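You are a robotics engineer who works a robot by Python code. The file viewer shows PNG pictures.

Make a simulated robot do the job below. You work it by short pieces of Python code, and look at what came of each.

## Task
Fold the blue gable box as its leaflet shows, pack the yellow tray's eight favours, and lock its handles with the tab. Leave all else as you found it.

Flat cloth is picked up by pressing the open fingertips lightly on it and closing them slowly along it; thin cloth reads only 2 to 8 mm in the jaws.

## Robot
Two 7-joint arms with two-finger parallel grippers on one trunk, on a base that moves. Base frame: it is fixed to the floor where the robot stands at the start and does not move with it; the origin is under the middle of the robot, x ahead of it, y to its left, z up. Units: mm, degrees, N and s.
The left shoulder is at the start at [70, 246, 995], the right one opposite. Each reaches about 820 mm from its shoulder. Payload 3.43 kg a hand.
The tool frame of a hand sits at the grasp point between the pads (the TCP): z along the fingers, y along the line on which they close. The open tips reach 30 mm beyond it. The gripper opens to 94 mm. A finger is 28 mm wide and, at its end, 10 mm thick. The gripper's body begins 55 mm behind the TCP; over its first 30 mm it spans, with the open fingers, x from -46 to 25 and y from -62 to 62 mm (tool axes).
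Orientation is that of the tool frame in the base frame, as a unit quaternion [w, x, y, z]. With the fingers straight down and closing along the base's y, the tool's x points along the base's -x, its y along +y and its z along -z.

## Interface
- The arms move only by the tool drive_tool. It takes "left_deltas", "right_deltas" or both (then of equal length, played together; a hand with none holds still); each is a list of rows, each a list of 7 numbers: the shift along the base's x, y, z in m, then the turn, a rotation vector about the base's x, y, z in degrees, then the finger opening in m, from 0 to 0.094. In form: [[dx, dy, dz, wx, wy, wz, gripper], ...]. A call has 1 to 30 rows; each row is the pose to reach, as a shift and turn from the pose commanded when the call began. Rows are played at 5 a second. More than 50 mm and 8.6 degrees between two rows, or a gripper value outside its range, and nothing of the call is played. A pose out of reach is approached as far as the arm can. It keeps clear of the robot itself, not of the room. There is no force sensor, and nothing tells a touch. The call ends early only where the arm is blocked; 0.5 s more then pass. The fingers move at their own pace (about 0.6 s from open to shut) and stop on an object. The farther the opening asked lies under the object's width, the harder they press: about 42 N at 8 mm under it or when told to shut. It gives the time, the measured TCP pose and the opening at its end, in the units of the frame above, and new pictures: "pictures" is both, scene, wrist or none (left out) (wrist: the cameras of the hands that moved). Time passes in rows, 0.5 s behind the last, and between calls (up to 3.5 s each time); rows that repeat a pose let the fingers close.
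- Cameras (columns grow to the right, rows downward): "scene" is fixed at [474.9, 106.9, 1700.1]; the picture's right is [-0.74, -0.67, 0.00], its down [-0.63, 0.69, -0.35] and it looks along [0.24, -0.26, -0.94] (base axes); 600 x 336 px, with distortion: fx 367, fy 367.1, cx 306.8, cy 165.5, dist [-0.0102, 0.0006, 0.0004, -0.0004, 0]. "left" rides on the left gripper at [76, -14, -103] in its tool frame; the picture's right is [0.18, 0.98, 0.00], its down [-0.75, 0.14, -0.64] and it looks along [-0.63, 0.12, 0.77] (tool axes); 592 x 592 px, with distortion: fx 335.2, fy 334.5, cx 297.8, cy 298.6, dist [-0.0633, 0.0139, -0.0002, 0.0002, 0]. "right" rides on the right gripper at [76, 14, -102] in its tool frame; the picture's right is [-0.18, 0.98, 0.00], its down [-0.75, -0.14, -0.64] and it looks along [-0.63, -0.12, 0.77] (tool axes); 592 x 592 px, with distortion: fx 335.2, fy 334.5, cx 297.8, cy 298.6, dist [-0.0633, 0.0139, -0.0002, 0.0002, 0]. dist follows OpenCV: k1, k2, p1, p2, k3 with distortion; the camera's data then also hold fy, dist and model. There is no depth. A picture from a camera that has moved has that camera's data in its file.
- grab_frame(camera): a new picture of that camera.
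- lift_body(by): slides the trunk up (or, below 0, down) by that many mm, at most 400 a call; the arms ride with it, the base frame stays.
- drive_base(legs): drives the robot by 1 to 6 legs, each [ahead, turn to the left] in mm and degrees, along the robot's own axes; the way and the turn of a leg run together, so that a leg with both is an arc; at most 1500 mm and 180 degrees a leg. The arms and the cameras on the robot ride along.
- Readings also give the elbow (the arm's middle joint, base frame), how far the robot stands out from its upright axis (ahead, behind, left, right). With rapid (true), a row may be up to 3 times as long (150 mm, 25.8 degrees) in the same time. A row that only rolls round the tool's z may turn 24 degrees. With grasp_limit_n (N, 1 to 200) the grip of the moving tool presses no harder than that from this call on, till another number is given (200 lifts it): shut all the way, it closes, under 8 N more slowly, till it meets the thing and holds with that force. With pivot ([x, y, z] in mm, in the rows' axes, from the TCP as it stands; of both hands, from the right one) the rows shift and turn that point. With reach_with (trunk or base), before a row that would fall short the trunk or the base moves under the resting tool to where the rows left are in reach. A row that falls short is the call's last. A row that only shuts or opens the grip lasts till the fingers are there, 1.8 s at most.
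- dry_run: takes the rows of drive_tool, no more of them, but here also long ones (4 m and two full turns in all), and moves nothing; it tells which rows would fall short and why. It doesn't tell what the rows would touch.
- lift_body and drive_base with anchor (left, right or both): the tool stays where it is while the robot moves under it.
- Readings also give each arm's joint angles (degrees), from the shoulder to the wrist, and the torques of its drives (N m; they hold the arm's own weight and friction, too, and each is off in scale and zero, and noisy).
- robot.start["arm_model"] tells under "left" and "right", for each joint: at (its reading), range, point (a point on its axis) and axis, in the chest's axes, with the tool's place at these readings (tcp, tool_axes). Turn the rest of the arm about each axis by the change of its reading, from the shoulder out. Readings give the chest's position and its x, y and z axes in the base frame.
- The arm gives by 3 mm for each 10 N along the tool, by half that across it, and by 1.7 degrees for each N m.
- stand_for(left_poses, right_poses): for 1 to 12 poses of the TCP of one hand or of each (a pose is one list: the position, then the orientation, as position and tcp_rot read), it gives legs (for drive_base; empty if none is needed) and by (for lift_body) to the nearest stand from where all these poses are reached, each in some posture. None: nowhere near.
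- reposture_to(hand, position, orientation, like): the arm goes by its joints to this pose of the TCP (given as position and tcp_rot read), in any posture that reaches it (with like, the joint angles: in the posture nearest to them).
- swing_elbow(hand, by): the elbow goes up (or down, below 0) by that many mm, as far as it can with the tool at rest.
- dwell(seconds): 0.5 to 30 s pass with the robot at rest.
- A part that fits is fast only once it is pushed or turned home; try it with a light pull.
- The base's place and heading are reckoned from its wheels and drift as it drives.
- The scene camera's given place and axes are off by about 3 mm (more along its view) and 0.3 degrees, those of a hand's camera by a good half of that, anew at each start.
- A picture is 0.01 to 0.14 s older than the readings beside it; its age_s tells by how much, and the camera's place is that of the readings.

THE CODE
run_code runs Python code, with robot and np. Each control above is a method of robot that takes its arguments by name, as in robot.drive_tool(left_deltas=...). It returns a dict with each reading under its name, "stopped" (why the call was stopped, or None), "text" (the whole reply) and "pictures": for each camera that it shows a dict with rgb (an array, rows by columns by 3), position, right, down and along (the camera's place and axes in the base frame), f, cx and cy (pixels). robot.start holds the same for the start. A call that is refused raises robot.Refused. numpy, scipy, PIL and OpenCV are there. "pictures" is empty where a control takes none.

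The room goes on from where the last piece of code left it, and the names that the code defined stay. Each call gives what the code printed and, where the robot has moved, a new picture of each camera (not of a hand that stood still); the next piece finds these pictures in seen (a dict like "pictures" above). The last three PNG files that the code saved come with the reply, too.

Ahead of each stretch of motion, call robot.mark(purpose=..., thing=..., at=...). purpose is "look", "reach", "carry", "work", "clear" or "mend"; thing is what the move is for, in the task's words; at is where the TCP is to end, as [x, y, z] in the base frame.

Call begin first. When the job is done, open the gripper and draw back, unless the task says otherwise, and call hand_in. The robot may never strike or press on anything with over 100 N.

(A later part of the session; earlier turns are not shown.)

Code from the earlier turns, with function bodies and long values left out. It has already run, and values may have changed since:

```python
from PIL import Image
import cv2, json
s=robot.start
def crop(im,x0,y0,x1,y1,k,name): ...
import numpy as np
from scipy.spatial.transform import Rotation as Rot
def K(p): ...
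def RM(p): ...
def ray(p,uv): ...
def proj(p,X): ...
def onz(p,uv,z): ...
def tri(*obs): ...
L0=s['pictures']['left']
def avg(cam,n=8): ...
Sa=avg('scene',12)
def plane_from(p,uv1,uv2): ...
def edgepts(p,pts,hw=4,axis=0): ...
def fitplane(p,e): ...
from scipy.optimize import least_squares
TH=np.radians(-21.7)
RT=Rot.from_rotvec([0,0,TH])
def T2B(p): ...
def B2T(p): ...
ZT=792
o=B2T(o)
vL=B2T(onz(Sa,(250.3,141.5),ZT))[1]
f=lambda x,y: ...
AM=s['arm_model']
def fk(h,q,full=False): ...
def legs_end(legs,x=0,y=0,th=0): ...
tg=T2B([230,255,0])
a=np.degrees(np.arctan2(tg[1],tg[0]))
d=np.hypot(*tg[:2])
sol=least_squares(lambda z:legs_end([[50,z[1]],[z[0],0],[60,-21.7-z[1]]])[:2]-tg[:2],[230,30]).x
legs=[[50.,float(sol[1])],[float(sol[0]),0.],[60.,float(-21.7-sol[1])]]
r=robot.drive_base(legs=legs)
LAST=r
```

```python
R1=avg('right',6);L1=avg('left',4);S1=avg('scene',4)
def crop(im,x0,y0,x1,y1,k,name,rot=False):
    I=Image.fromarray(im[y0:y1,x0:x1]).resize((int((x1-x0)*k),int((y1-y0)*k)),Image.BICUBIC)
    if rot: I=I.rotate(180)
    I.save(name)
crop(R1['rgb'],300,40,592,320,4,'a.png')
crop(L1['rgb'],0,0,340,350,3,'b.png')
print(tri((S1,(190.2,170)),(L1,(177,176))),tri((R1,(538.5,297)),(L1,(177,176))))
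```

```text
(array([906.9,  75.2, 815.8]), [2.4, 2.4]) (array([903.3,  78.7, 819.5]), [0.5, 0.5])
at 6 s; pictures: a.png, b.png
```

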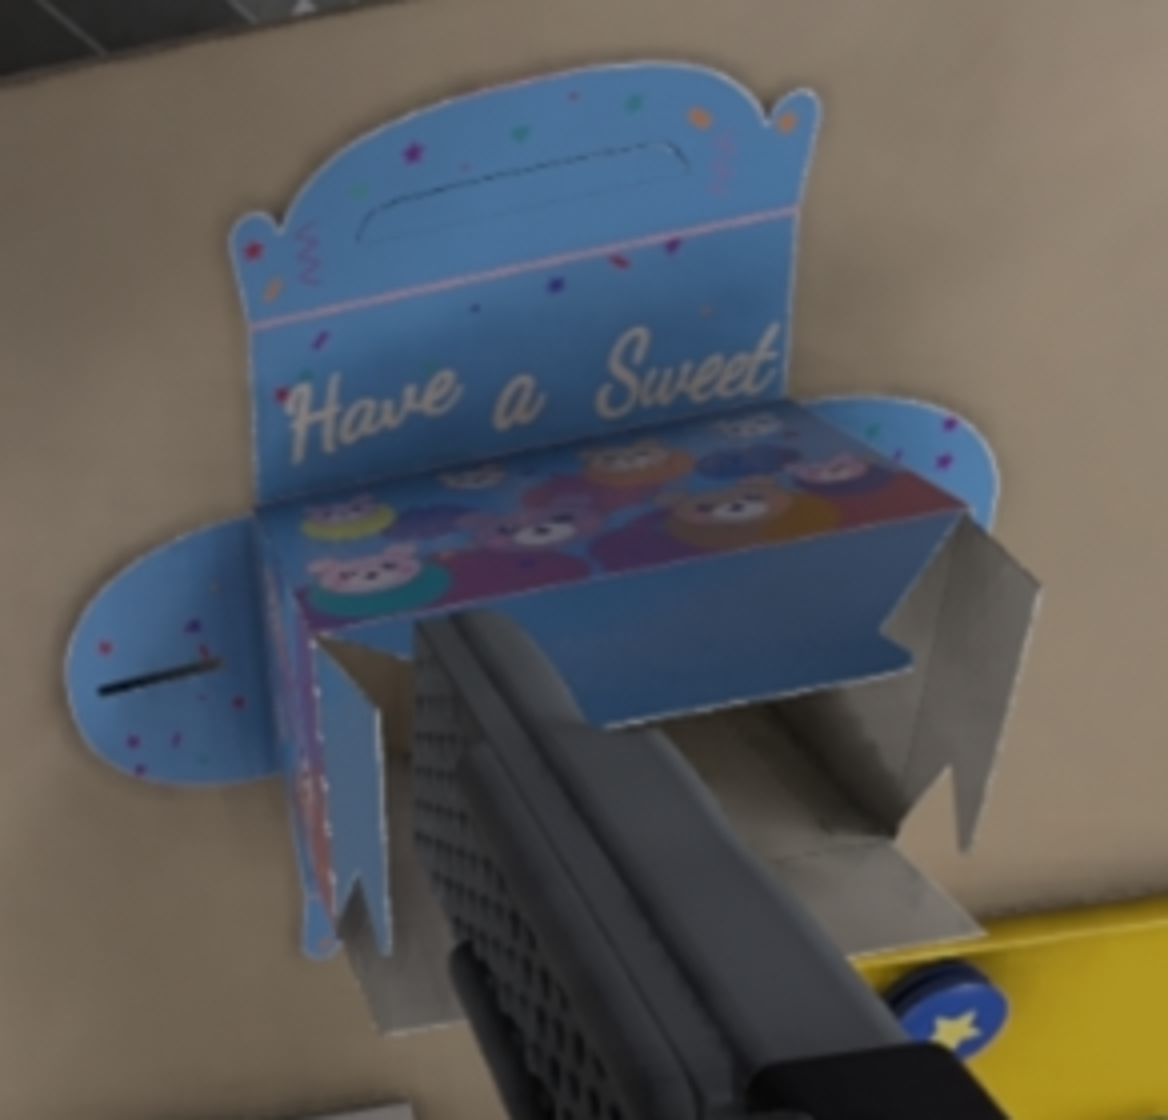

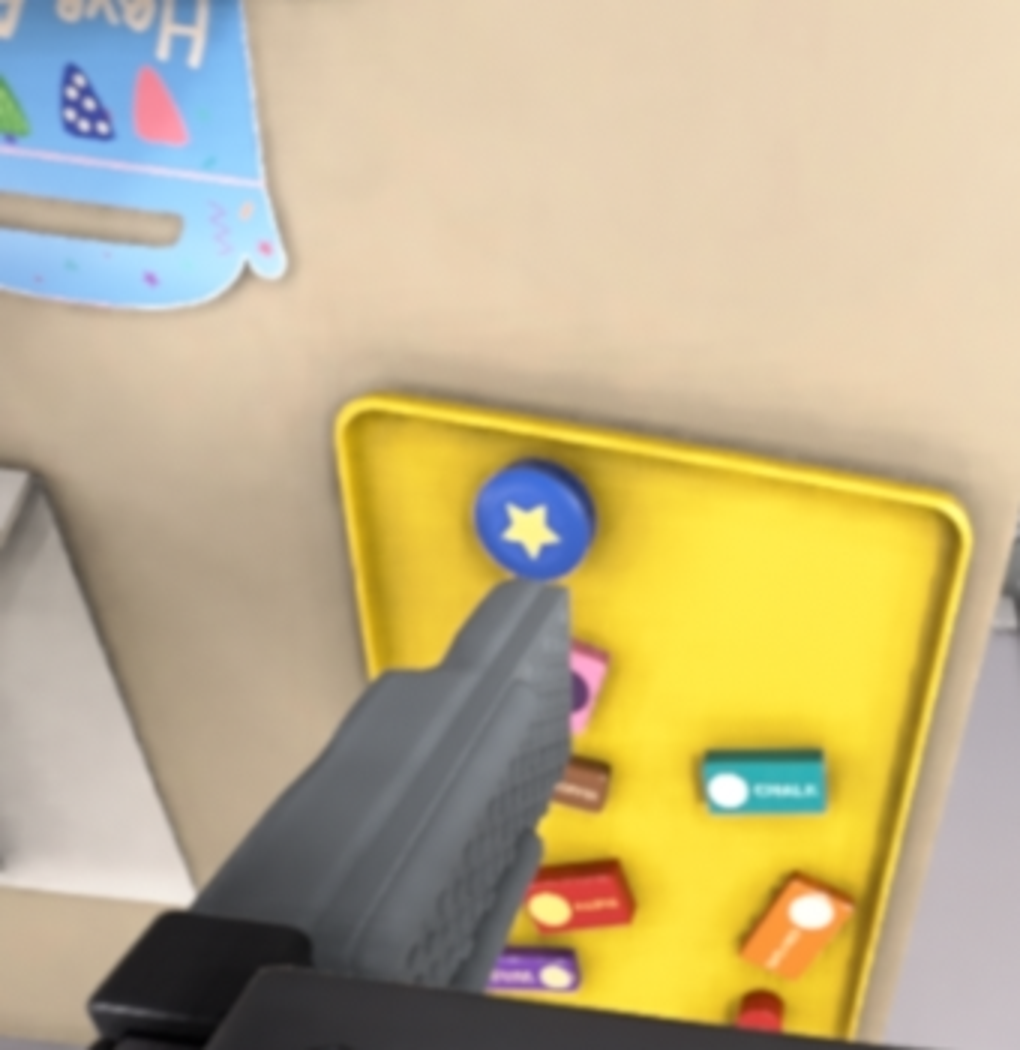

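```python
def q2R(q): return Rot.from_quat([q[1],q[2],q[3],q[0]])
def R2q(R): q=R.as_quat(); return [float(q[3]),float(q[0]),float(q[1]),float(q[2])]
def ori(z,x):
    z=np.array(z,float);z/=np.linalg.norm(z);x=np.array(x,float);x-=z*(x@z);x/=np.linalg.norm(x)
    return Rot.from_matrix(np.array([x,np.cross(z,x),z]).T)
def rv(ax,deg): ax=np.array(ax,float);return Rot.from_rotvec(ax/np.linalg.norm(ax)*np.radians(deg))
U,V,Z=np.eye(3)
DOWN=ori([0,0,-1],[-1,0,0])
CMD={}
def meas(h,r=None):
    r=r or LAST; return B2T(r[h+'_position']),RT.inv()*q2R(r[h+'_tcp_rot'])
def sync(hs=('left','right')):
    for h in hs:
        p,R=meas(h);g=CMD[h][2] if h in CMD else 94.;CMD[h]=(p,R,g)
sync()
CAMT={'left':(np.array([76,-14,-103.]),np.array([[0.18,0.98,0],[-0.75,0.14,-0.64],[-0.63,0.12,0.77]])),'right':(np.array([76,14,-102.]),np.array([[-0.18,0.98,0],[-0.75,-0.14,-0.64],[-0.63,-0.12,0.77]]))}
for h,p in (('left',L1),('right',R1)):
    Rt=q2R(LAST[h+'_tcp_rot']);CAMT[h]=(Rt.inv().apply(p['position']-np.array(LAST[h+'_position'])),Rt.inv().apply(RM(p)));print(CAMT[h][0])
def vcam(h,p,R):
    c=dict(R1 if h=='right' else L1);RB=RT*R;c['position']=T2B(p)+RB.apply(CAMT[h][0]);c['right'],c['down'],c['along']=RB.apply(CAMT[h][1]);return c
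def chest(): return np.array(LAST['chest position']),np.array(LAST['chest axes'])
def ik(h,p,R,q0=None,dz=0,du=0,w=0.02):
    c,A=chest();c=c+[0,0,dz]+T2B([du,0,0]);P=A@(T2B(p)-c);Rm=A@(RT*R).as_matrix()
    q0=np.array(LAST[h+'_joint angles'] if q0 is None else q0,float);rg=np.array(AM[h]['range'])
    def res(q):
        a,b=fk(h,q);return np.r_[a-P,np.degrees(Rot.from_matrix(b@Rm.T).as_rotvec())*3,w*(q-q0)]
    o=least_squares(res,np.clip(q0,rg[:,0]+.1,rg[:,1]-.1),bounds=(rg[:,0],rg[:,1]),max_nfev=60)
    return o.x,float(np.linalg.norm(o.fun[:6]))
def path(h,wps,vmax=40,wmax=7.5,start=None):
    """wps: (pos,Rot,grip[,vmax]) in the table frame -> list of poses, one per row"""
    p0,R0_,g0=start or CMD[h];out=[]
    for w in wps:
        p1=p0 if w[0] is None else np.array(w[0],float);R1_=R0_ if w[1] is None else w[1];g1=g0 if w[2] is None else w[2]
        vm=w[3] if len(w)>3 else vmax
        dR=(R1_*R0_.inv()).as_rotvec();n=max(1,int(np.ceil(max(np.linalg.norm(p1-p0)/vm,np.degrees(np.linalg.norm(dR))/wmax)-1e-6)))
        for i in range(1,n+1):
            t=i/n;out.append((p0+(p1-p0)*t,Rot.from_rotvec(dR*t)*R0_,g0+(g1-g0)*t))
        p0,R0_,g0=p1,R1_,g1
    return out
def resample(h,P,n):
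    P=[CMD[h]]+P;m=len(P)-1;out=[]
    for i in range(1,n+1):
        x=i*m/n;k=min(int(x),m-1);t=x-k;a,b=P[k],P[k+1]
        out.append((a[0]+(b[0]-a[0])*t,Rot.from_rotvec((b[1]*a[1].inv()).as_rotvec()*t)*a[1],a[2]+(b[2]-a[2])*t))
    return out
def rows(h,P,base=None):
    p0,R0_,_=base or CMD[h]
    return [[float(x) for x in np.r_[T2B(p-p0)/1000,np.degrees(RT.apply((R*R0_.inv()).as_rotvec())),np.clip(g,0,94)/1000]] for p,R,g in P]
def report(hs=('left','right')):
    for h in hs:
        p,R=meas(h);print(h,'at',p,'err',p-CMD[h][0],'rot err',np.degrees((R*CMD[h][1].inv()).as_rotvec()),'w',LAST[h+'_width'],'q',LAST[h+'_joint angles'])
def play(L=None,R=None,stretch=True,pictures='none',quiet=False,**kw):
    global LAST
    Ps={h:P for h,P in (('left',L),('right',R)) if P};n=max(len(P) for P in Ps.values())
    for h in Ps:
        if len(Ps[h])<n: Ps[h]=resample(h,Ps[h],n) if stretch else Ps[h]+[Ps[h][-1]]*(n-len(Ps[h]))
    for i in range(0,n,30):
        a={h+'_deltas':rows(h,P[i:i+30]) for h,P in Ps.items()}
        r=robot.drive_tool(**a,pictures=pictures,**kw);LAST=r
        for h,P in Ps.items(): CMD[h]=P[i:i+30][-1]
        if r['stopped']:
            print('STOPPED',r['stopped']);print(r['text']);report(Ps);return False
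    if not quiet: print('t',r['time_s'],'chest z',r['chest position'][2]);report(Ps)
    return True
def dry(L=None,R=None):
    for h,P in (('left',L),('right',R)):
        if P:
            k=int(np.ceil(len(P)/30));Q=P[::-1][::k][::-1]
            print(h,len(P),robot.dry_run(**{h+'_deltas':rows(h,Q)})['text'])
def mark(purpose,thing,p): robot.mark(purpose=purpose,thing=thing,at=[round(float(x),1) for x in T2B(p)])
# leaflet corners (approx.)
LF=np.array([[835,234,792],[847,-187,792],[950,-187,1075],[940,234,1075]],float)
def lfp(a,b): return LF[0]+(LF[1]-LF[0])*a+(LF[3]-LF[0])*b
for pos,al,yaw in (([700,25,1100],60,0),([720,25,1100],65,0),([740,25,1090],65,0),([700,25,1130],62,0)):
    R=rv(Z,yaw)*rv(V,-al)*DOWN;c=vcam('right',pos,R)
    print(pos,al,B2T(c['position']),proj(c,T2B([lfp(0,.28),lfp(1,.28),lfp(1,.9),lfp(0,.9),lfp(.5,.9),lfp(.5,1),lfp(.5,0)])).round().tolist(),ik('right',pos,R,dz=150))
```

```text
[  75.3  -13.1 -103.9]
[  75.8   16.5 -101. ]
[700, 25, 1100] 60 [ 574.7   41.5 1084.8] [[548.0, -98.0], [43.0, 46.0], [127.0, 237.0], [517.0, 168.0], [306.0, 203.0], [311.0, 230.0], [240.0, -181.0]] (array([ 157.1,   70.2,   35.4,  144. , -108.1,  -73.4,  102.6]), 9.469525848880714)
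[720, 25, 1100] 65 [ 596.5   41.5 1073.9] [[601.0, -204.0], [-4.0, -0.0], [109.0, 219.0], [531.0, 142.0], [302.0, 181.0], [307.0, 211.0], [208.0, -348.0]] (array([ 150.5,   71.3,   37.2,  144. , -121.3,  -72.7,  107.4]), 1.988680063177778)
[740, 25, 1090] 65 [ 616.5   41.5 1063.9] [[638.0, -234.0], [-25.0, -2.0], [100.0, 230.0], [545.0, 150.0], [302.0, 191.0], [308.0, 221.0], [195.0, -409.0]] (array([ 145.5,   68.8,   38.8,  140.7, -125.4,  -70.3,  108.9]), 0.04331836393026254)
[700, 25, 1130] 62 [ 575.3   41.5 1110.4] [[558.0, -178.0], [25.0, -4.0], [118.0, 203.0], [516.0, 127.0], [300.0, 165.0], [305.0, 194.0], [222.0, -285.0]] (array([ 160.3,   71.3,   37.6,  144. , -104.6,  -75. ,  100.8]), 6.844518697329625)
at 6 s; pictures: none, as the robot has not moved
```

```python
best=None
for al in (50,54,58):
  for roll in (10,15):
    for yaw in (0,6):
      pos=[735,20,1085];R=rv(Z,yaw)*rv(V,-al)*DOWN*rv(Z,roll);c=vcam('right',pos,R)
      print(al,roll,yaw,B2T(c['position']),proj(c,T2B([lfp(0,.28),lfp(1,.28),lfp(1,.9),lfp(0,.9),lfp(.5,.9)])).round().tolist(),ik('right',pos,R,dz=200))
```

```text
50 10 0 [ 611.5   49.4 1094.9] [[547.0, -104.0], [73.0, 137.0], [157.0, 304.0], [573.0, 172.0], [335.0, 247.0]] (array([ 142.3,   66.1,   38.2,  136.4, -111.5,  -67.4,  110.4]), 0.038510365666580955)
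50 10 6 [ 609.1   36.3 1094.9] [[511.0, -59.0], [42.0, 132.0], [128.0, 310.0], [535.0, 187.0], [314.0, 253.0]] (array([ 142.8,   70.3,   37.6,  136.3, -111.8,  -61.8,   99.6]), 0.03970136498649227)
50 15 0 [ 613.3   55.5 1097.1] [[538.0, -140.0], [82.0, 156.0], [173.0, 313.0], [586.0, 147.0], [343.0, 243.0]] (array([ 141.9,   66.2,   38.6,  136.4, -111.4,  -67.6,  115.3]), 0.03899083497012934)
50 15 6 [ 610.3   42.6 1097.1] [[502.0, -86.0], [52.0, 155.0], [146.0, 320.0], [546.0, 166.0], [323.0, 251.0]] (array([ 142.4,   70.5,   38. ,  136.3, -111.7,  -62. ,  104.5]), 0.04020690865599958)
54 10 0 [ 611.1   49.4 1086.2] [[558.0, -147.0], [57.0, 121.0], [152.0, 292.0], [570.0, 156.0], [330.0, 233.0]] (array([ 140.6,   67.7,   38.1,  138.2, -118.8,  -68. ,  114.1]), 0.041600993475658564)
54 10 6 [ 608.7   36.3 1086.2] [[515.0, -94.0], [24.0, 117.0], [123.0, 299.0], [531.0, 171.0], [310.0, 239.0]] (array([ 141.1,   72.4,   37.6,  138. , -119.6,  -61.6,  103. ]), 0.04339294442799088)
54 15 0 [ 612.8   55.5 1088.5] [[546.0, -188.0], [66.0, 142.0], [167.0, 301.0], [581.0, 130.0], [338.0, 230.0]] (array([ 140.2,   67.9,   38.6,  138.2, -118.7,  -68.2,  118.9]), 0.042053208001089616)
54 15 6 [ 609.7   42.6 1088.5] [[504.0, -124.0], [34.0, 142.0], [140.0, 310.0], [541.0, 150.0], [317.0, 238.0]] (array([ 140.7,   72.6,   38. ,  138. , -119.5,  -61.7,  107.8]), 0.04390096109705056)
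58 10 0 [ 611.3   49.4 1077.6] [[573.0, -201.0], [40.0, 104.0], [146.0, 280.0], [568.0, 139.0], [326.0, 218.0]] (array([ 139.1,   68.9,   37.6,  139.7, -126.2,  -68.7,  117.9]), 0.04476304348719083)
58 10 6 [ 608.9   36.3 1077.6] [[522.0, -135.0], [4.0, 101.0], [118.0, 288.0], [528.0, 154.0], [305.0, 225.0]] (array([ 139.5,   74.1,   37.1,  139.5, -127.6,  -61.3,  106.6]), 0.04728955857071723)
58 15 0 [ 612.8   55.5 1080. ] [[560.0, -252.0], [48.0, 128.0], [161.0, 290.0], [578.0, 113.0], [332.0, 216.0]] (array([ 138.5,   69.2,   38.2,  139.7, -126.1,  -68.9,  122.7]), 0.04518972627480766)
58 15 6 [ 609.8   42.6 1080. ] [[509.0, -169.0], [15.0, 129.0], [134.0, 299.0], [537.0, 132.0], [312.0, 224.0]] (array([ 139. ,   74.3,   37.6,  139.5, -127.5,  -61.4,  111.4]), 0.04780573791023477)
at 6 s; pictures: none, as the robot has not moved
```

```python
for al in (54,58,62):
  for roll in (-10,-15):
    for yaw in (0,6):
      pos=[730,25,1100];R=rv(Z,yaw)*rv(V,-al)*DOWN*rv(Z,roll);c=vcam('right',pos,R)
      print(al,roll,yaw,B2T(c['position']),proj(c,T2B([lfp(0,.28),lfp(1,.28),lfp(1,.9),lfp(0,.9),lfp(.5,.9)])).round().tolist(),ik('right',pos,R,dz=200)[1]<1)
```

```text
54 -10 0 [ 602.7   28.1 1096.6] [[561.0, -15.0], [36.0, 5.0], [90.0, 229.0], [508.0, 223.0], [294.0, 224.0]] True
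54 -10 6 [ 603.1   14.7 1096.6] [[524.0, 6.0], [-6.0, -19.0], [54.0, 226.0], [476.0, 226.0], [272.0, 224.0]] True
54 -15 0 [ 602.8   21.3 1096.6] [[561.0, 15.0], [36.0, -26.0], [76.0, 212.0], [495.0, 239.0], [288.0, 224.0]] True
54 -15 6 [ 603.9    8.  1096.6] [[525.0, 31.0], [-8.0, -58.0], [39.0, 206.0], [464.0, 239.0], [266.0, 222.0]] True
58 -10 0 [ 603.3   28.1 1087.7] [[580.0, -48.0], [19.0, -25.0], [87.0, 214.0], [511.0, 208.0], [294.0, 209.0]] True
58 -10 6 [ 603.7   14.8 1087.7] [[538.0, -24.0], [-30.0, -53.0], [51.0, 212.0], [478.0, 210.0], [272.0, 209.0]] True
58 -15 0 [ 603.3   21.3 1087.8] [[579.0, -13.0], [20.0, -60.0], [74.0, 196.0], [499.0, 224.0], [288.0, 208.0]] True
58 -15 6 [ 604.4    8.1 1087.8] [[540.0, 5.0], [-33.0, -98.0], [37.0, 191.0], [467.0, 224.0], [266.0, 207.0]] True
62 -10 0 [ 604.5   28.1 1078.9] [[603.0, -86.0], [-3.0, -60.0], [83.0, 198.0], [515.0, 192.0], [294.0, 193.0]] True
62 -10 6 [ 604.8   14.9 1078.9] [[555.0, -58.0], [-60.0, -94.0], [46.0, 197.0], [481.0, 194.0], [271.0, 193.0]] True
62 -15 0 [ 604.5   21.3 1079. ] [[602.0, -45.0], [-1.0, -100.0], [72.0, 180.0], [503.0, 210.0], [289.0, 193.0]] True
62 -15 6 [ 605.5    8.2 1079. ] [[557.0, -25.0], [-65.0, -149.0], [33.0, 175.0], [471.0, 209.0], [267.0, 191.0]] True
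at 6 s; pictures: none, as the robot has not moved
```

```python
pos=[725,22,1105];R=rv(V,-55)*DOWN*rv(Z,-10)
mark('look','leaflet',pos)
LAST=robot.lift_body(by=190,anchor='both');print(LAST['text']);sync()
P=path('right',[(pos,R,94)]);dry(R=P)
```

```text
time_s: 9.7
left_position: [891.5, 198.1, 1031.0]
left_tcp_rot: [0.001, 0.188, 0.982, 0.001]
left_width: 93.9
left_joint angles: [148.0, 2.2, 0.3, 98.2, 12.8, -58.2, 16.4]
left_joint torques: [15.41, -0.07, 1.13, -5.05, -0.17, -0.09, 0.07]
left_elbow: [636.9, 301.1, 1414.4]
right_position: [582.9, -80.4, 1035.4]
right_tcp_rot: [-0.001, 0.189, 0.982, 0.0]
right_width: 94.1
right_joint angles: [152.5, 29.1, 40.9, 134.2, -33.9, -63.2, 84.9]
right_joint torques: [9.71, 0.75, 5.03, -6.13, 0.09, -0.04, 0.02]
right_elbow: [370.1, -268.8, 1407.4]
trunk travel left (down, up): [-765.0, 75.0]
robot x, y, heading: [313.0, 157.2, -21.7]
stands out: [574.0, 272.0, 317.0, 445.0]
chest position: [311.1, 155.3, 1184.6]
chest axes: [[0.9289, -0.3703, -0.0002], [0.3703, 0.9289, 0.0], [0.0002, -0.0001, 1.0]]
right 8 every row is in reach
at 10 s; pictures: scene
```

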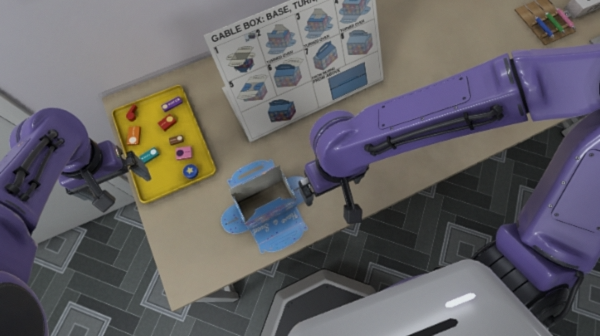

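```python
play(R=P)
R2=avg('right',10)
crop(R2['rgb'],0,0,592,300,2.7,'a.png',True)
```

```text
t 11.8 chest z 1183.9
right at [ 722.9   20.  1105.1] err [-2.1 -2.   0.1] rot err [-0.  -0.1 -0.1] w 94.1 q [153.5, 67.0, 31.7, 141.1, -113.1, -68.2, 93.5]
at 12 s; pictures: scene, right, a.png
```

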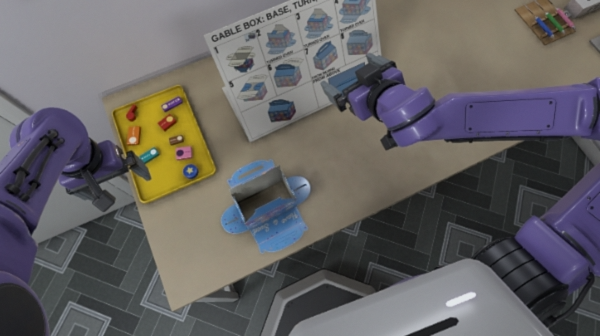

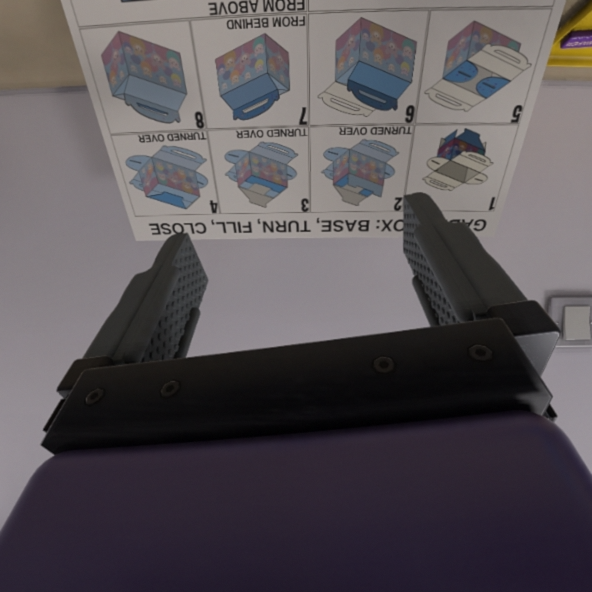

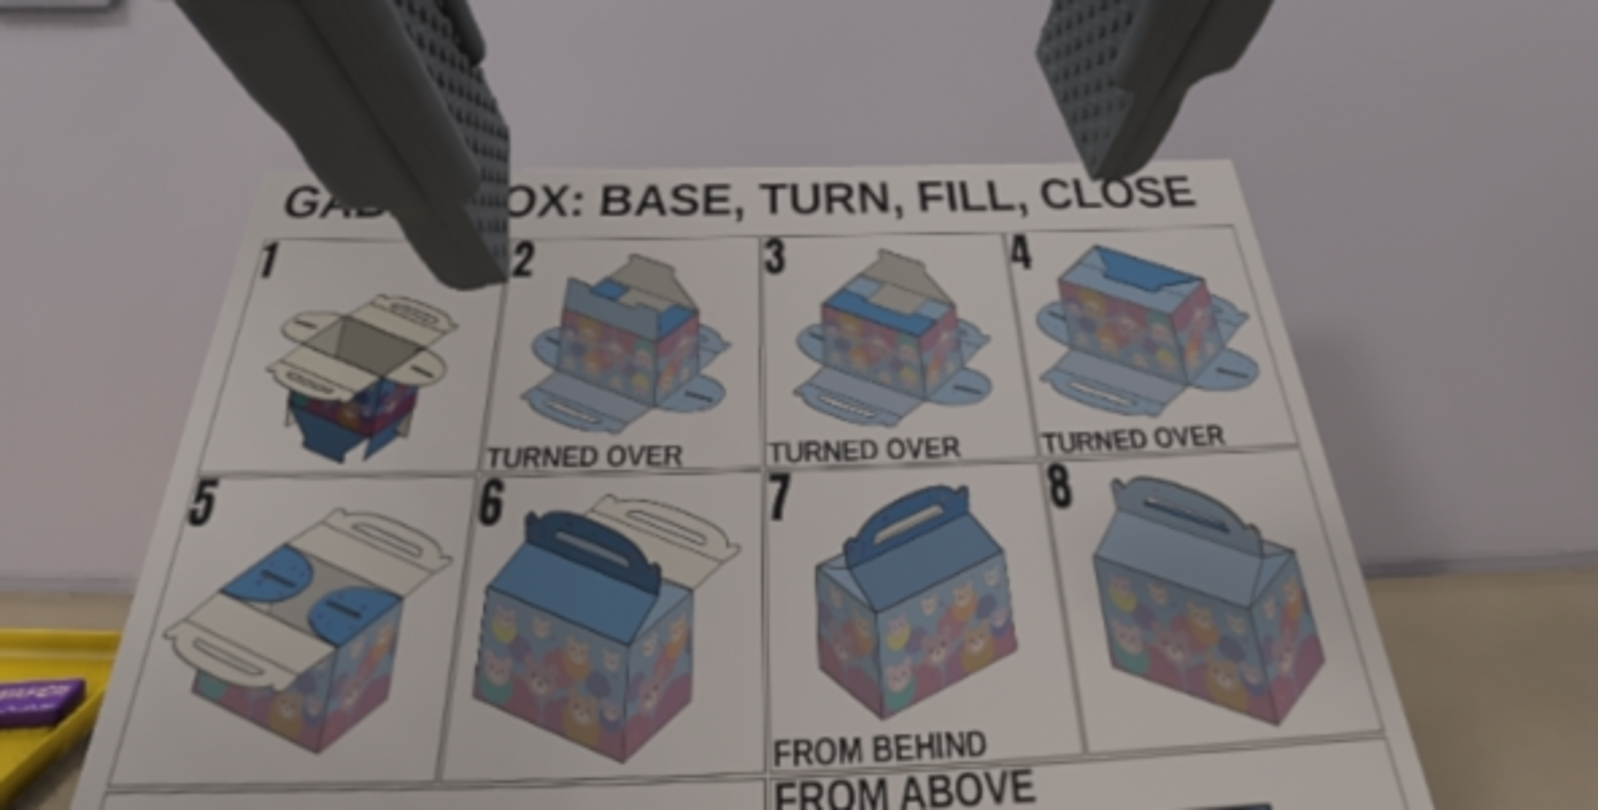

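```python
im=R2['rgb']
def enh(a):
    a=a.astype(float);lo,hi=np.percentile(a,0.5),np.percentile(a,99.7);return np.clip((a-lo)/(hi-lo)*255,0,255).astype(np.uint8)
def crope(im,x0,y0,x1,y1,k,name,rot=False,sharp=True):
    a=cv2.resize(enh(im[y0:y1,x0:x1]),None,fx=k,fy=k,interpolation=cv2.INTER_CUBIC)
    if sharp: a=cv2.addWeighted(a,1.7,cv2.GaussianBlur(a,(0,0),k*1.0),-0.7,0)
    if rot: a=a[::-1,::-1]
    Image.fromarray(np.ascontiguousarray(a)).save(name)
crope(im,115,122,410,218,6,'a.png',True)
crope(im,85,10,310,135,7,'b.png',True)
crope(im,305,5,545,205,6,'c.png',True)
```

```text
at 12 s; pictures: a.png, b.png, c.png
```

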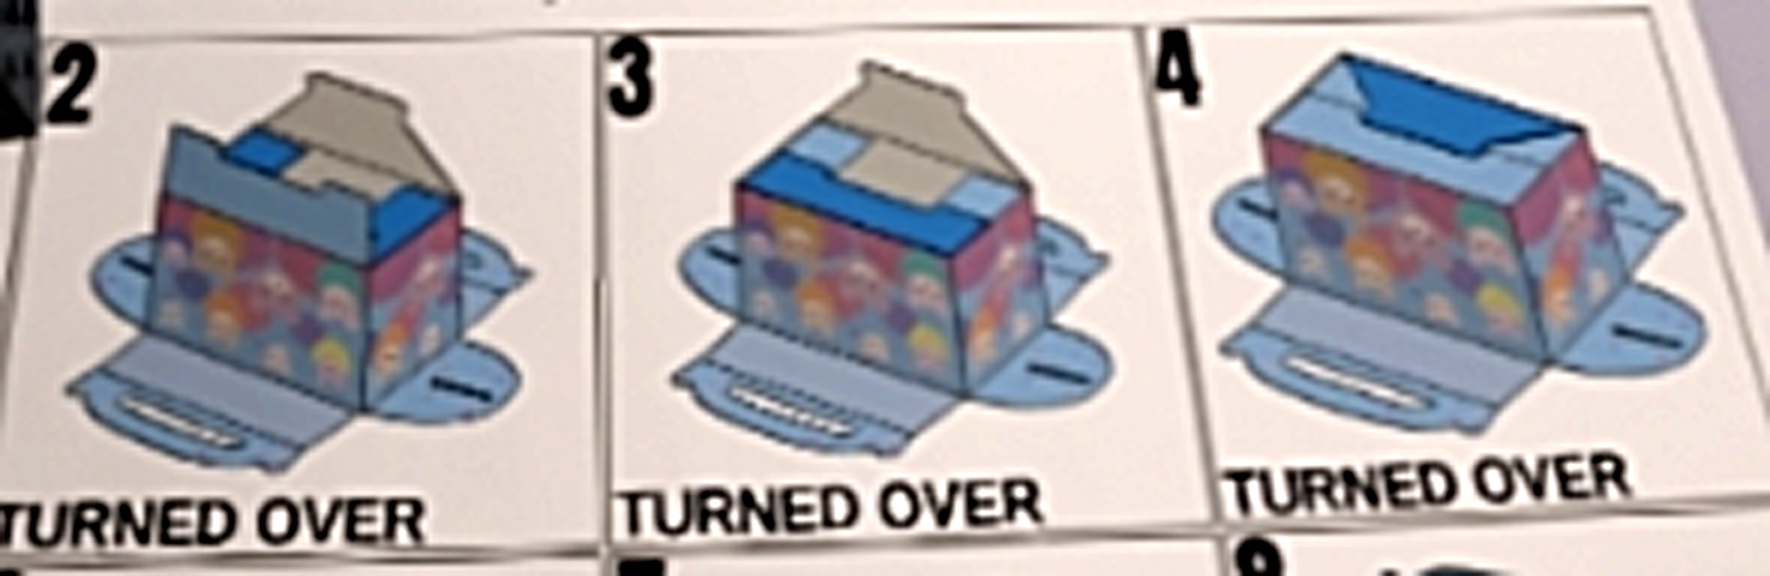

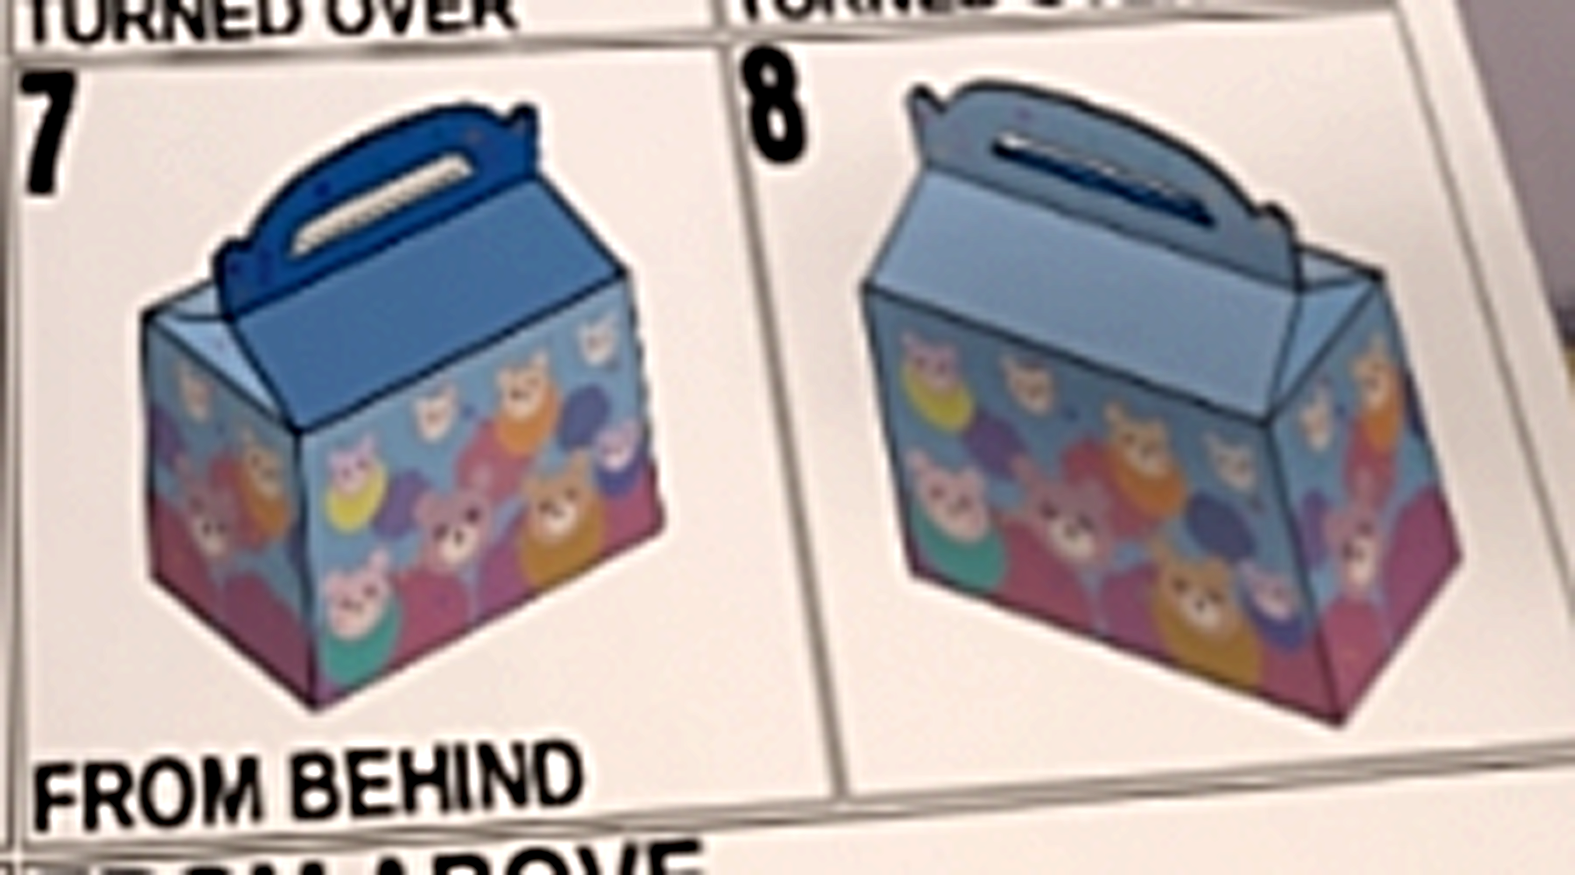

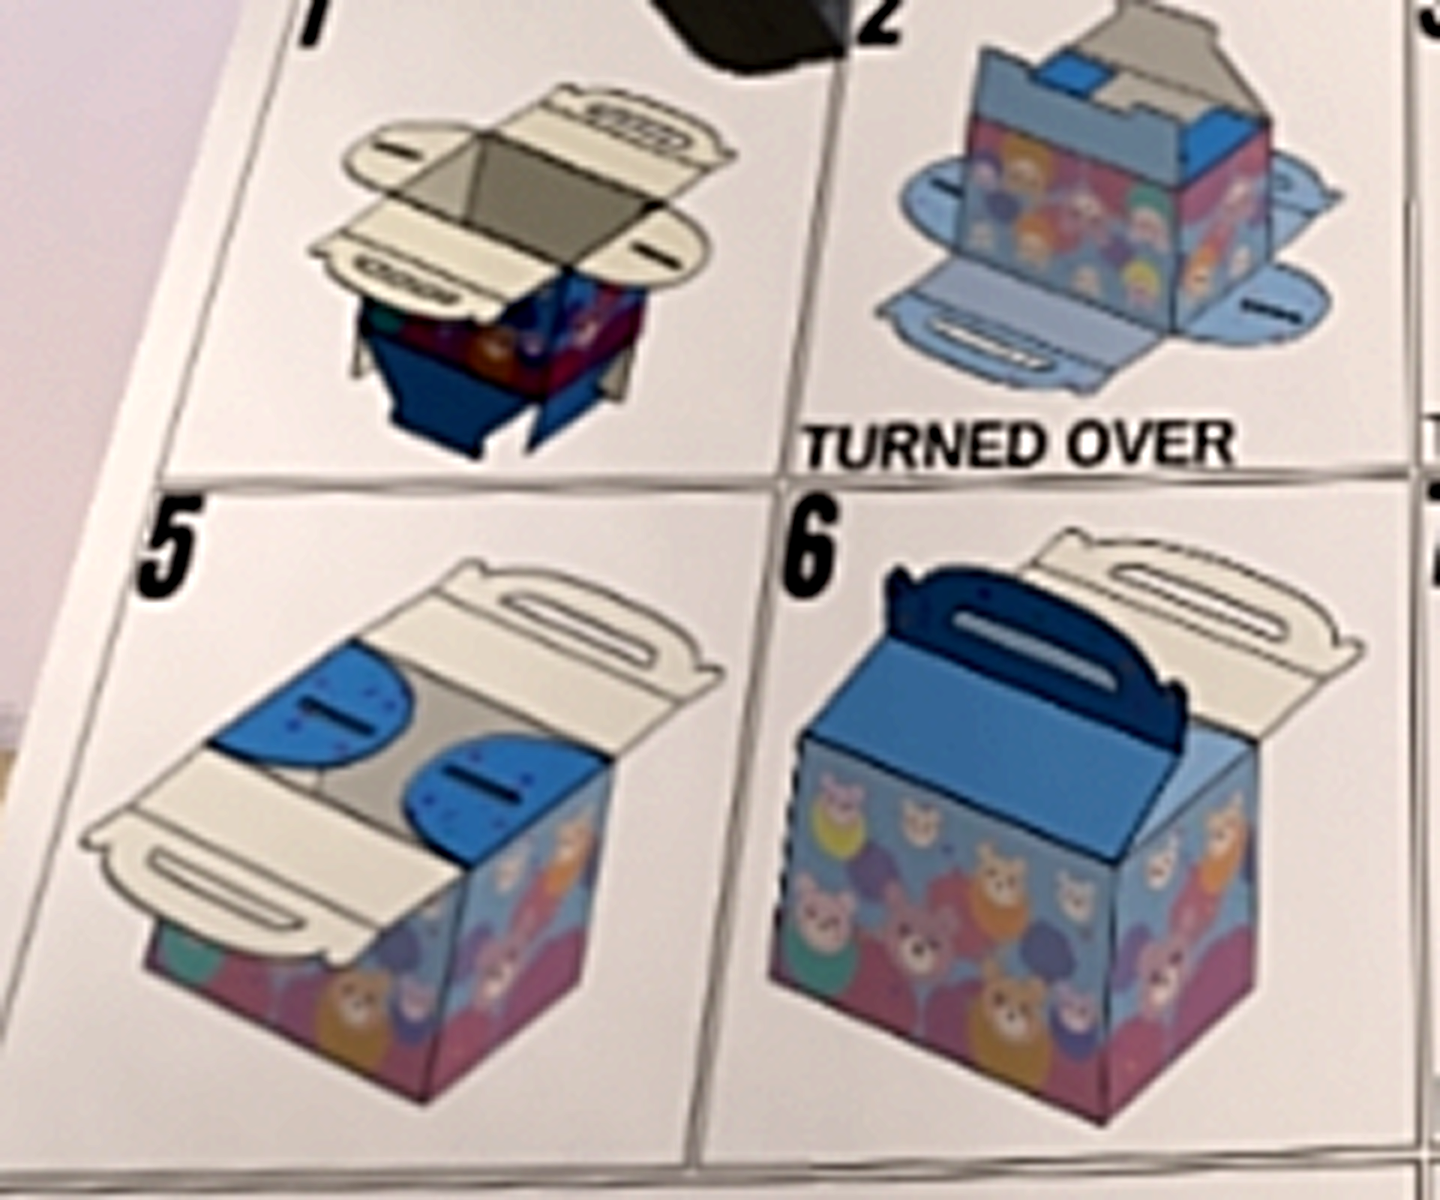

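```python
fR=lambda x,y:(300+x/4-.5,40+y/4-.5)
fS=lambda x,y:(200+x/8-.5,140+y/8-.5)
fL=lambda x,y:(x/5-.5,120+y/5-.5)
pairs={'FLbot':((790,398),(392,712)),'FRbot':((258,510),(775,525)),'FLtop':((965,508),(362,665)),'FRtop':((313,635),(765,470)),'BLtop':((895,840),(255,440)),
'notchL':((985,932),(240,397)),'notchR':((385,1033),(637,203)),'tongN':((880,632),(443,575)),'tongT':((913,667),(445,550)),'star':((413,152),(757,790)),'dot':((556,285),(613,741)),'red':((253,250),(845,700)),'slotR':((100,692),(850,357)),'creaseL':((797,210),(470,838)),'creaseR':((253,327),(825,662))}
for n,(a,b) in pairs.items():
    X,e=tri((R1,fR(*a)),(Sa,fS(*b)));print(n,B2T(X),e)
print('L0-R1')
for n,a,b in (('star',(413,152),(235,190)),('dot',(556,285),(377,400)),('red',(253,250),(38,153)),('or',(786,122),(627,415)),('tongN',(880,632),(152,910)),('creaseL',(797,210),(630,495)),('creaseR',(253,327),(28,222))):
    X,e=tri((R1,fR(*a)),(L0,fL(*b)));print(n,B2T(X),e)
```

```text
FLbot [615.2 330.7 795.1] [3.2, 3.2]
FRbot [617.6 199.3 799.1] [1.9, 1.9]
FLtop [613.3 328.1 875.4] [2.0, 2.0]
FRtop [618.  200.2 871.2] [0.1, 0.1]
BLtop [688.7 330.5 877.6] [0.7, 0.7]
notchL [686.9 327.6 917.5] [1.9, 1.9]
notchR [693.5 204.3 913.8] [1.2, 1.2]
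tongN [618.9 296.3 908.4] [1.2, 1.2]
tongT [619.3 293.3 924.5] [2.6, 2.6]
star [545.3 238.8 799.3] [1.4, 1.4]
dot [578.8 272.4 794.6] [1.7, 1.7]
red [558.2 202.9 800.7] [1.4, 1.4]
slotR [658.4 153.8 798.8] [1.0, 1.0]
creaseL [570.2 323.3 800.2] [1.3, 1.3]
creaseR [574.3 202.7 794. ] [0.1, 0.1]
L0-R1
star [540.8 235.4 806.6] [2.4, 2.4]
dot [572.5 267.3 805.8] [2.2, 2.2]
red [553.5 200.6 806.7] [2.6, 2.6]
or [548.4 314.2 805.1] [2.1, 2.1]
tongN [610.9 289.3 918.4] [1.4, 1.4]
creaseL [566.3 319.4 805.4] [1.7, 1.7]
creaseR [569.4 199.5 806.7] [2.5, 2.5]
at 12 s; pictures: none, as the robot has not moved
```

```python
def toolray(h,uv):
    p=R1 if h=='right' else L1
    n=cv2.undistortPointsIter(np.array([[uv]],float),K(p),np.array(p['dist'],float),None,None,(3,50,1e-9))[0,0]
    return CAMT[h][0],CAMT[h][1].T@np.array([n[0],n[1],1.])
def tooly(h,uv,y): o,d=toolray(h,uv);return o+d*(y-o[1])/d[1]
crope(R2['rgb'],50,215,230,400,6,'a.png')
crope(R2['rgb'],385,180,570,370,6,'b.png')
crope(L1['rgb'],20,180,210,370,6,'c.png')
```

```text
at 12 s; pictures: a.png, b.png, c.png
```

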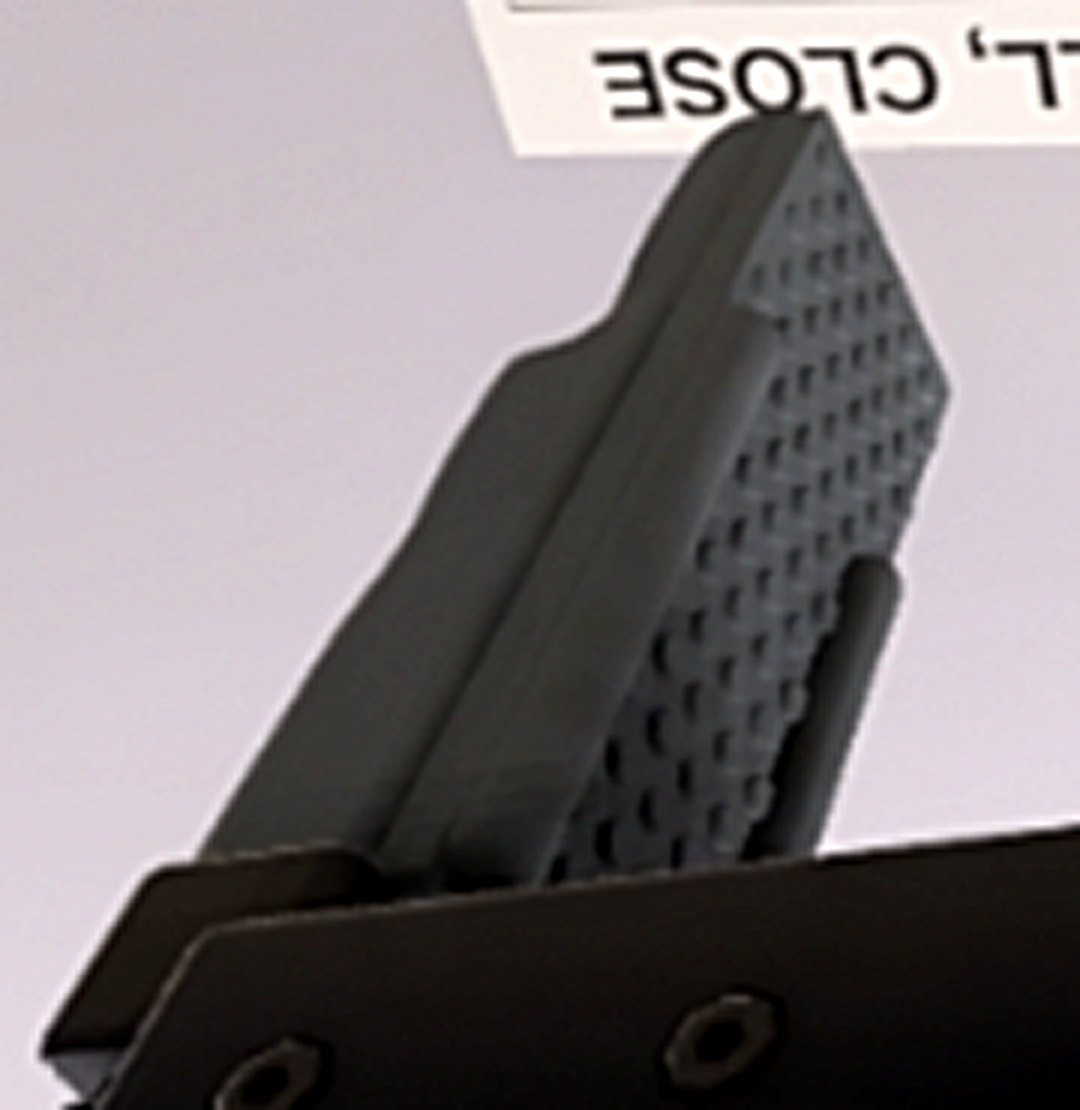

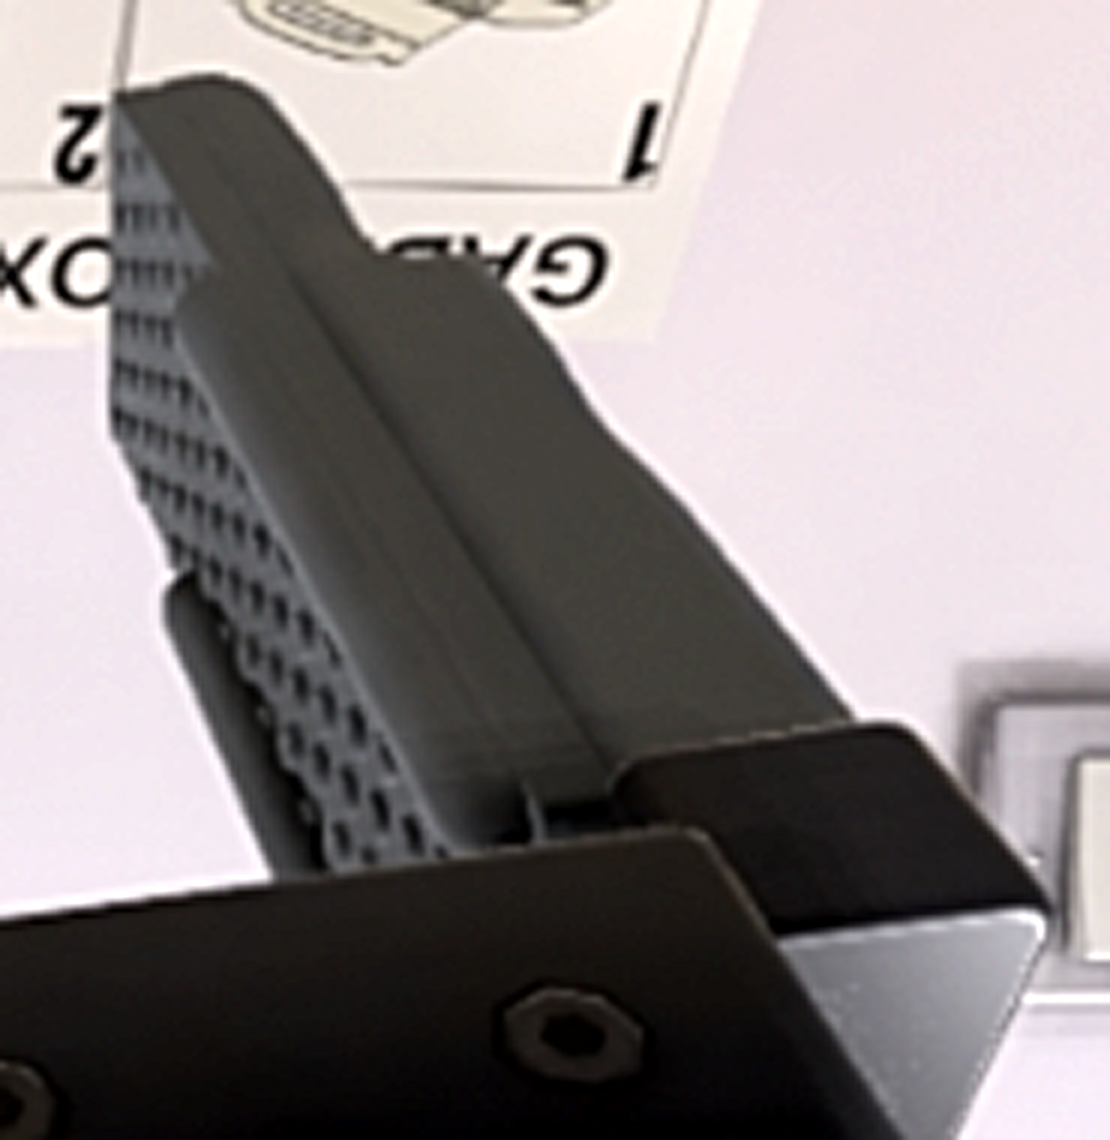

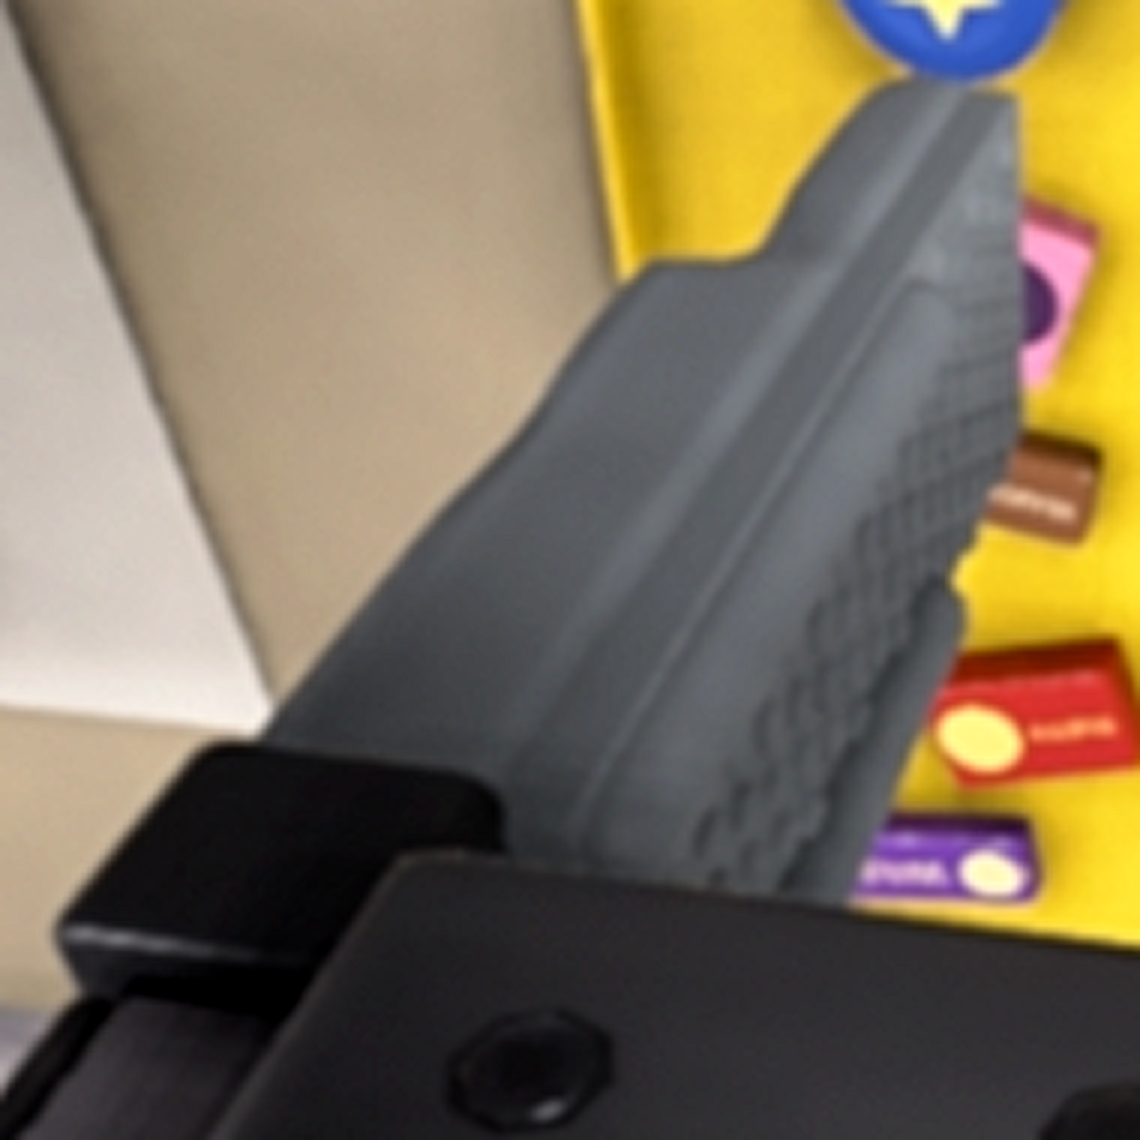

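```python
for h in ('left','right'):
    p=s['pictures'][h];Rt=q2R(s[h+'_tcp_rot']);print(h,Rt.inv().apply(p['position']-np.array(s[h+'_position'])))
Rt=q2R(LAST['right_tcp_rot']);print(Rt.inv().apply(R2['position']-np.array(LAST['right_position'])))
for h in ('left','right'):
    p=s['pictures'][h];Rt=q2R(s[h+'_tcp_rot']);CAMT[h]=(Rt.inv().apply(p['position']-np.array(s[h+'_position'])),Rt.inv().apply(RM(p)))
a=lambda x,y:(50+x/6-.5,215+y/6-.5);b=lambda x,y:(385+x/6-.5,180+y/6-.5);c=lambda x,y:(20+x/6-.5,180+y/6-.5)
for uv in ((822,108),(950,388),(735,295),(890,555)): print('R-',tooly('right',a(*uv),-47))
for uv in ((113,97),(113,438),(215,265),(190,565)): print('R+',tooly('right',b(*uv),47))
for uv in ((1018,97),(1022,435)): print('L-',tooly('left',c(*uv),-47))
def toolx(h,uv,x): o,d=toolray(h,uv);return o+d*(x-o[0])/d[0]
for uv in ((113,97),(215,75),(265,95),(370,250),(480,262),(605,430),(855,715)): print('side',toolx('right',b(*uv),14))
```

```text
left [  76.1  -14.4 -103.3]
right [  75.2   13.8 -101.2]
[  76.8   15.7 -100.8]
R- [ 14.8 -47.   27.7]
R- [-11.4 -47.   28.3]
R- [ 13.9 -47.    4.8]
R- [-11.1 -47.    7.6]
R+ [11.2 47.  34.5]
R+ [-17.1  47.   33.6]
R+ [11.2 47.   9.1]
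R+ [-13.5  47.   11.6]
L- [ 15.5 -47.   24.8]
L- [-11.3 -47.   24.5]
side [14.  45.5 28.5]
side [14.  52.6 29.3]
side [14.  54.7 25.1]
side [14.  54.1  3.2]
side [14.  59.1  0.1]
side [ 14.   58.7 -17.5]
side [ 14.   59.6 -39.6]
at 12 s; pictures: none, as the robot has not moved
```

```python
crope(L1['rgb'],370,215,540,400,6,'a.png')
```

```text
at 12 s; pictures: a.png
```

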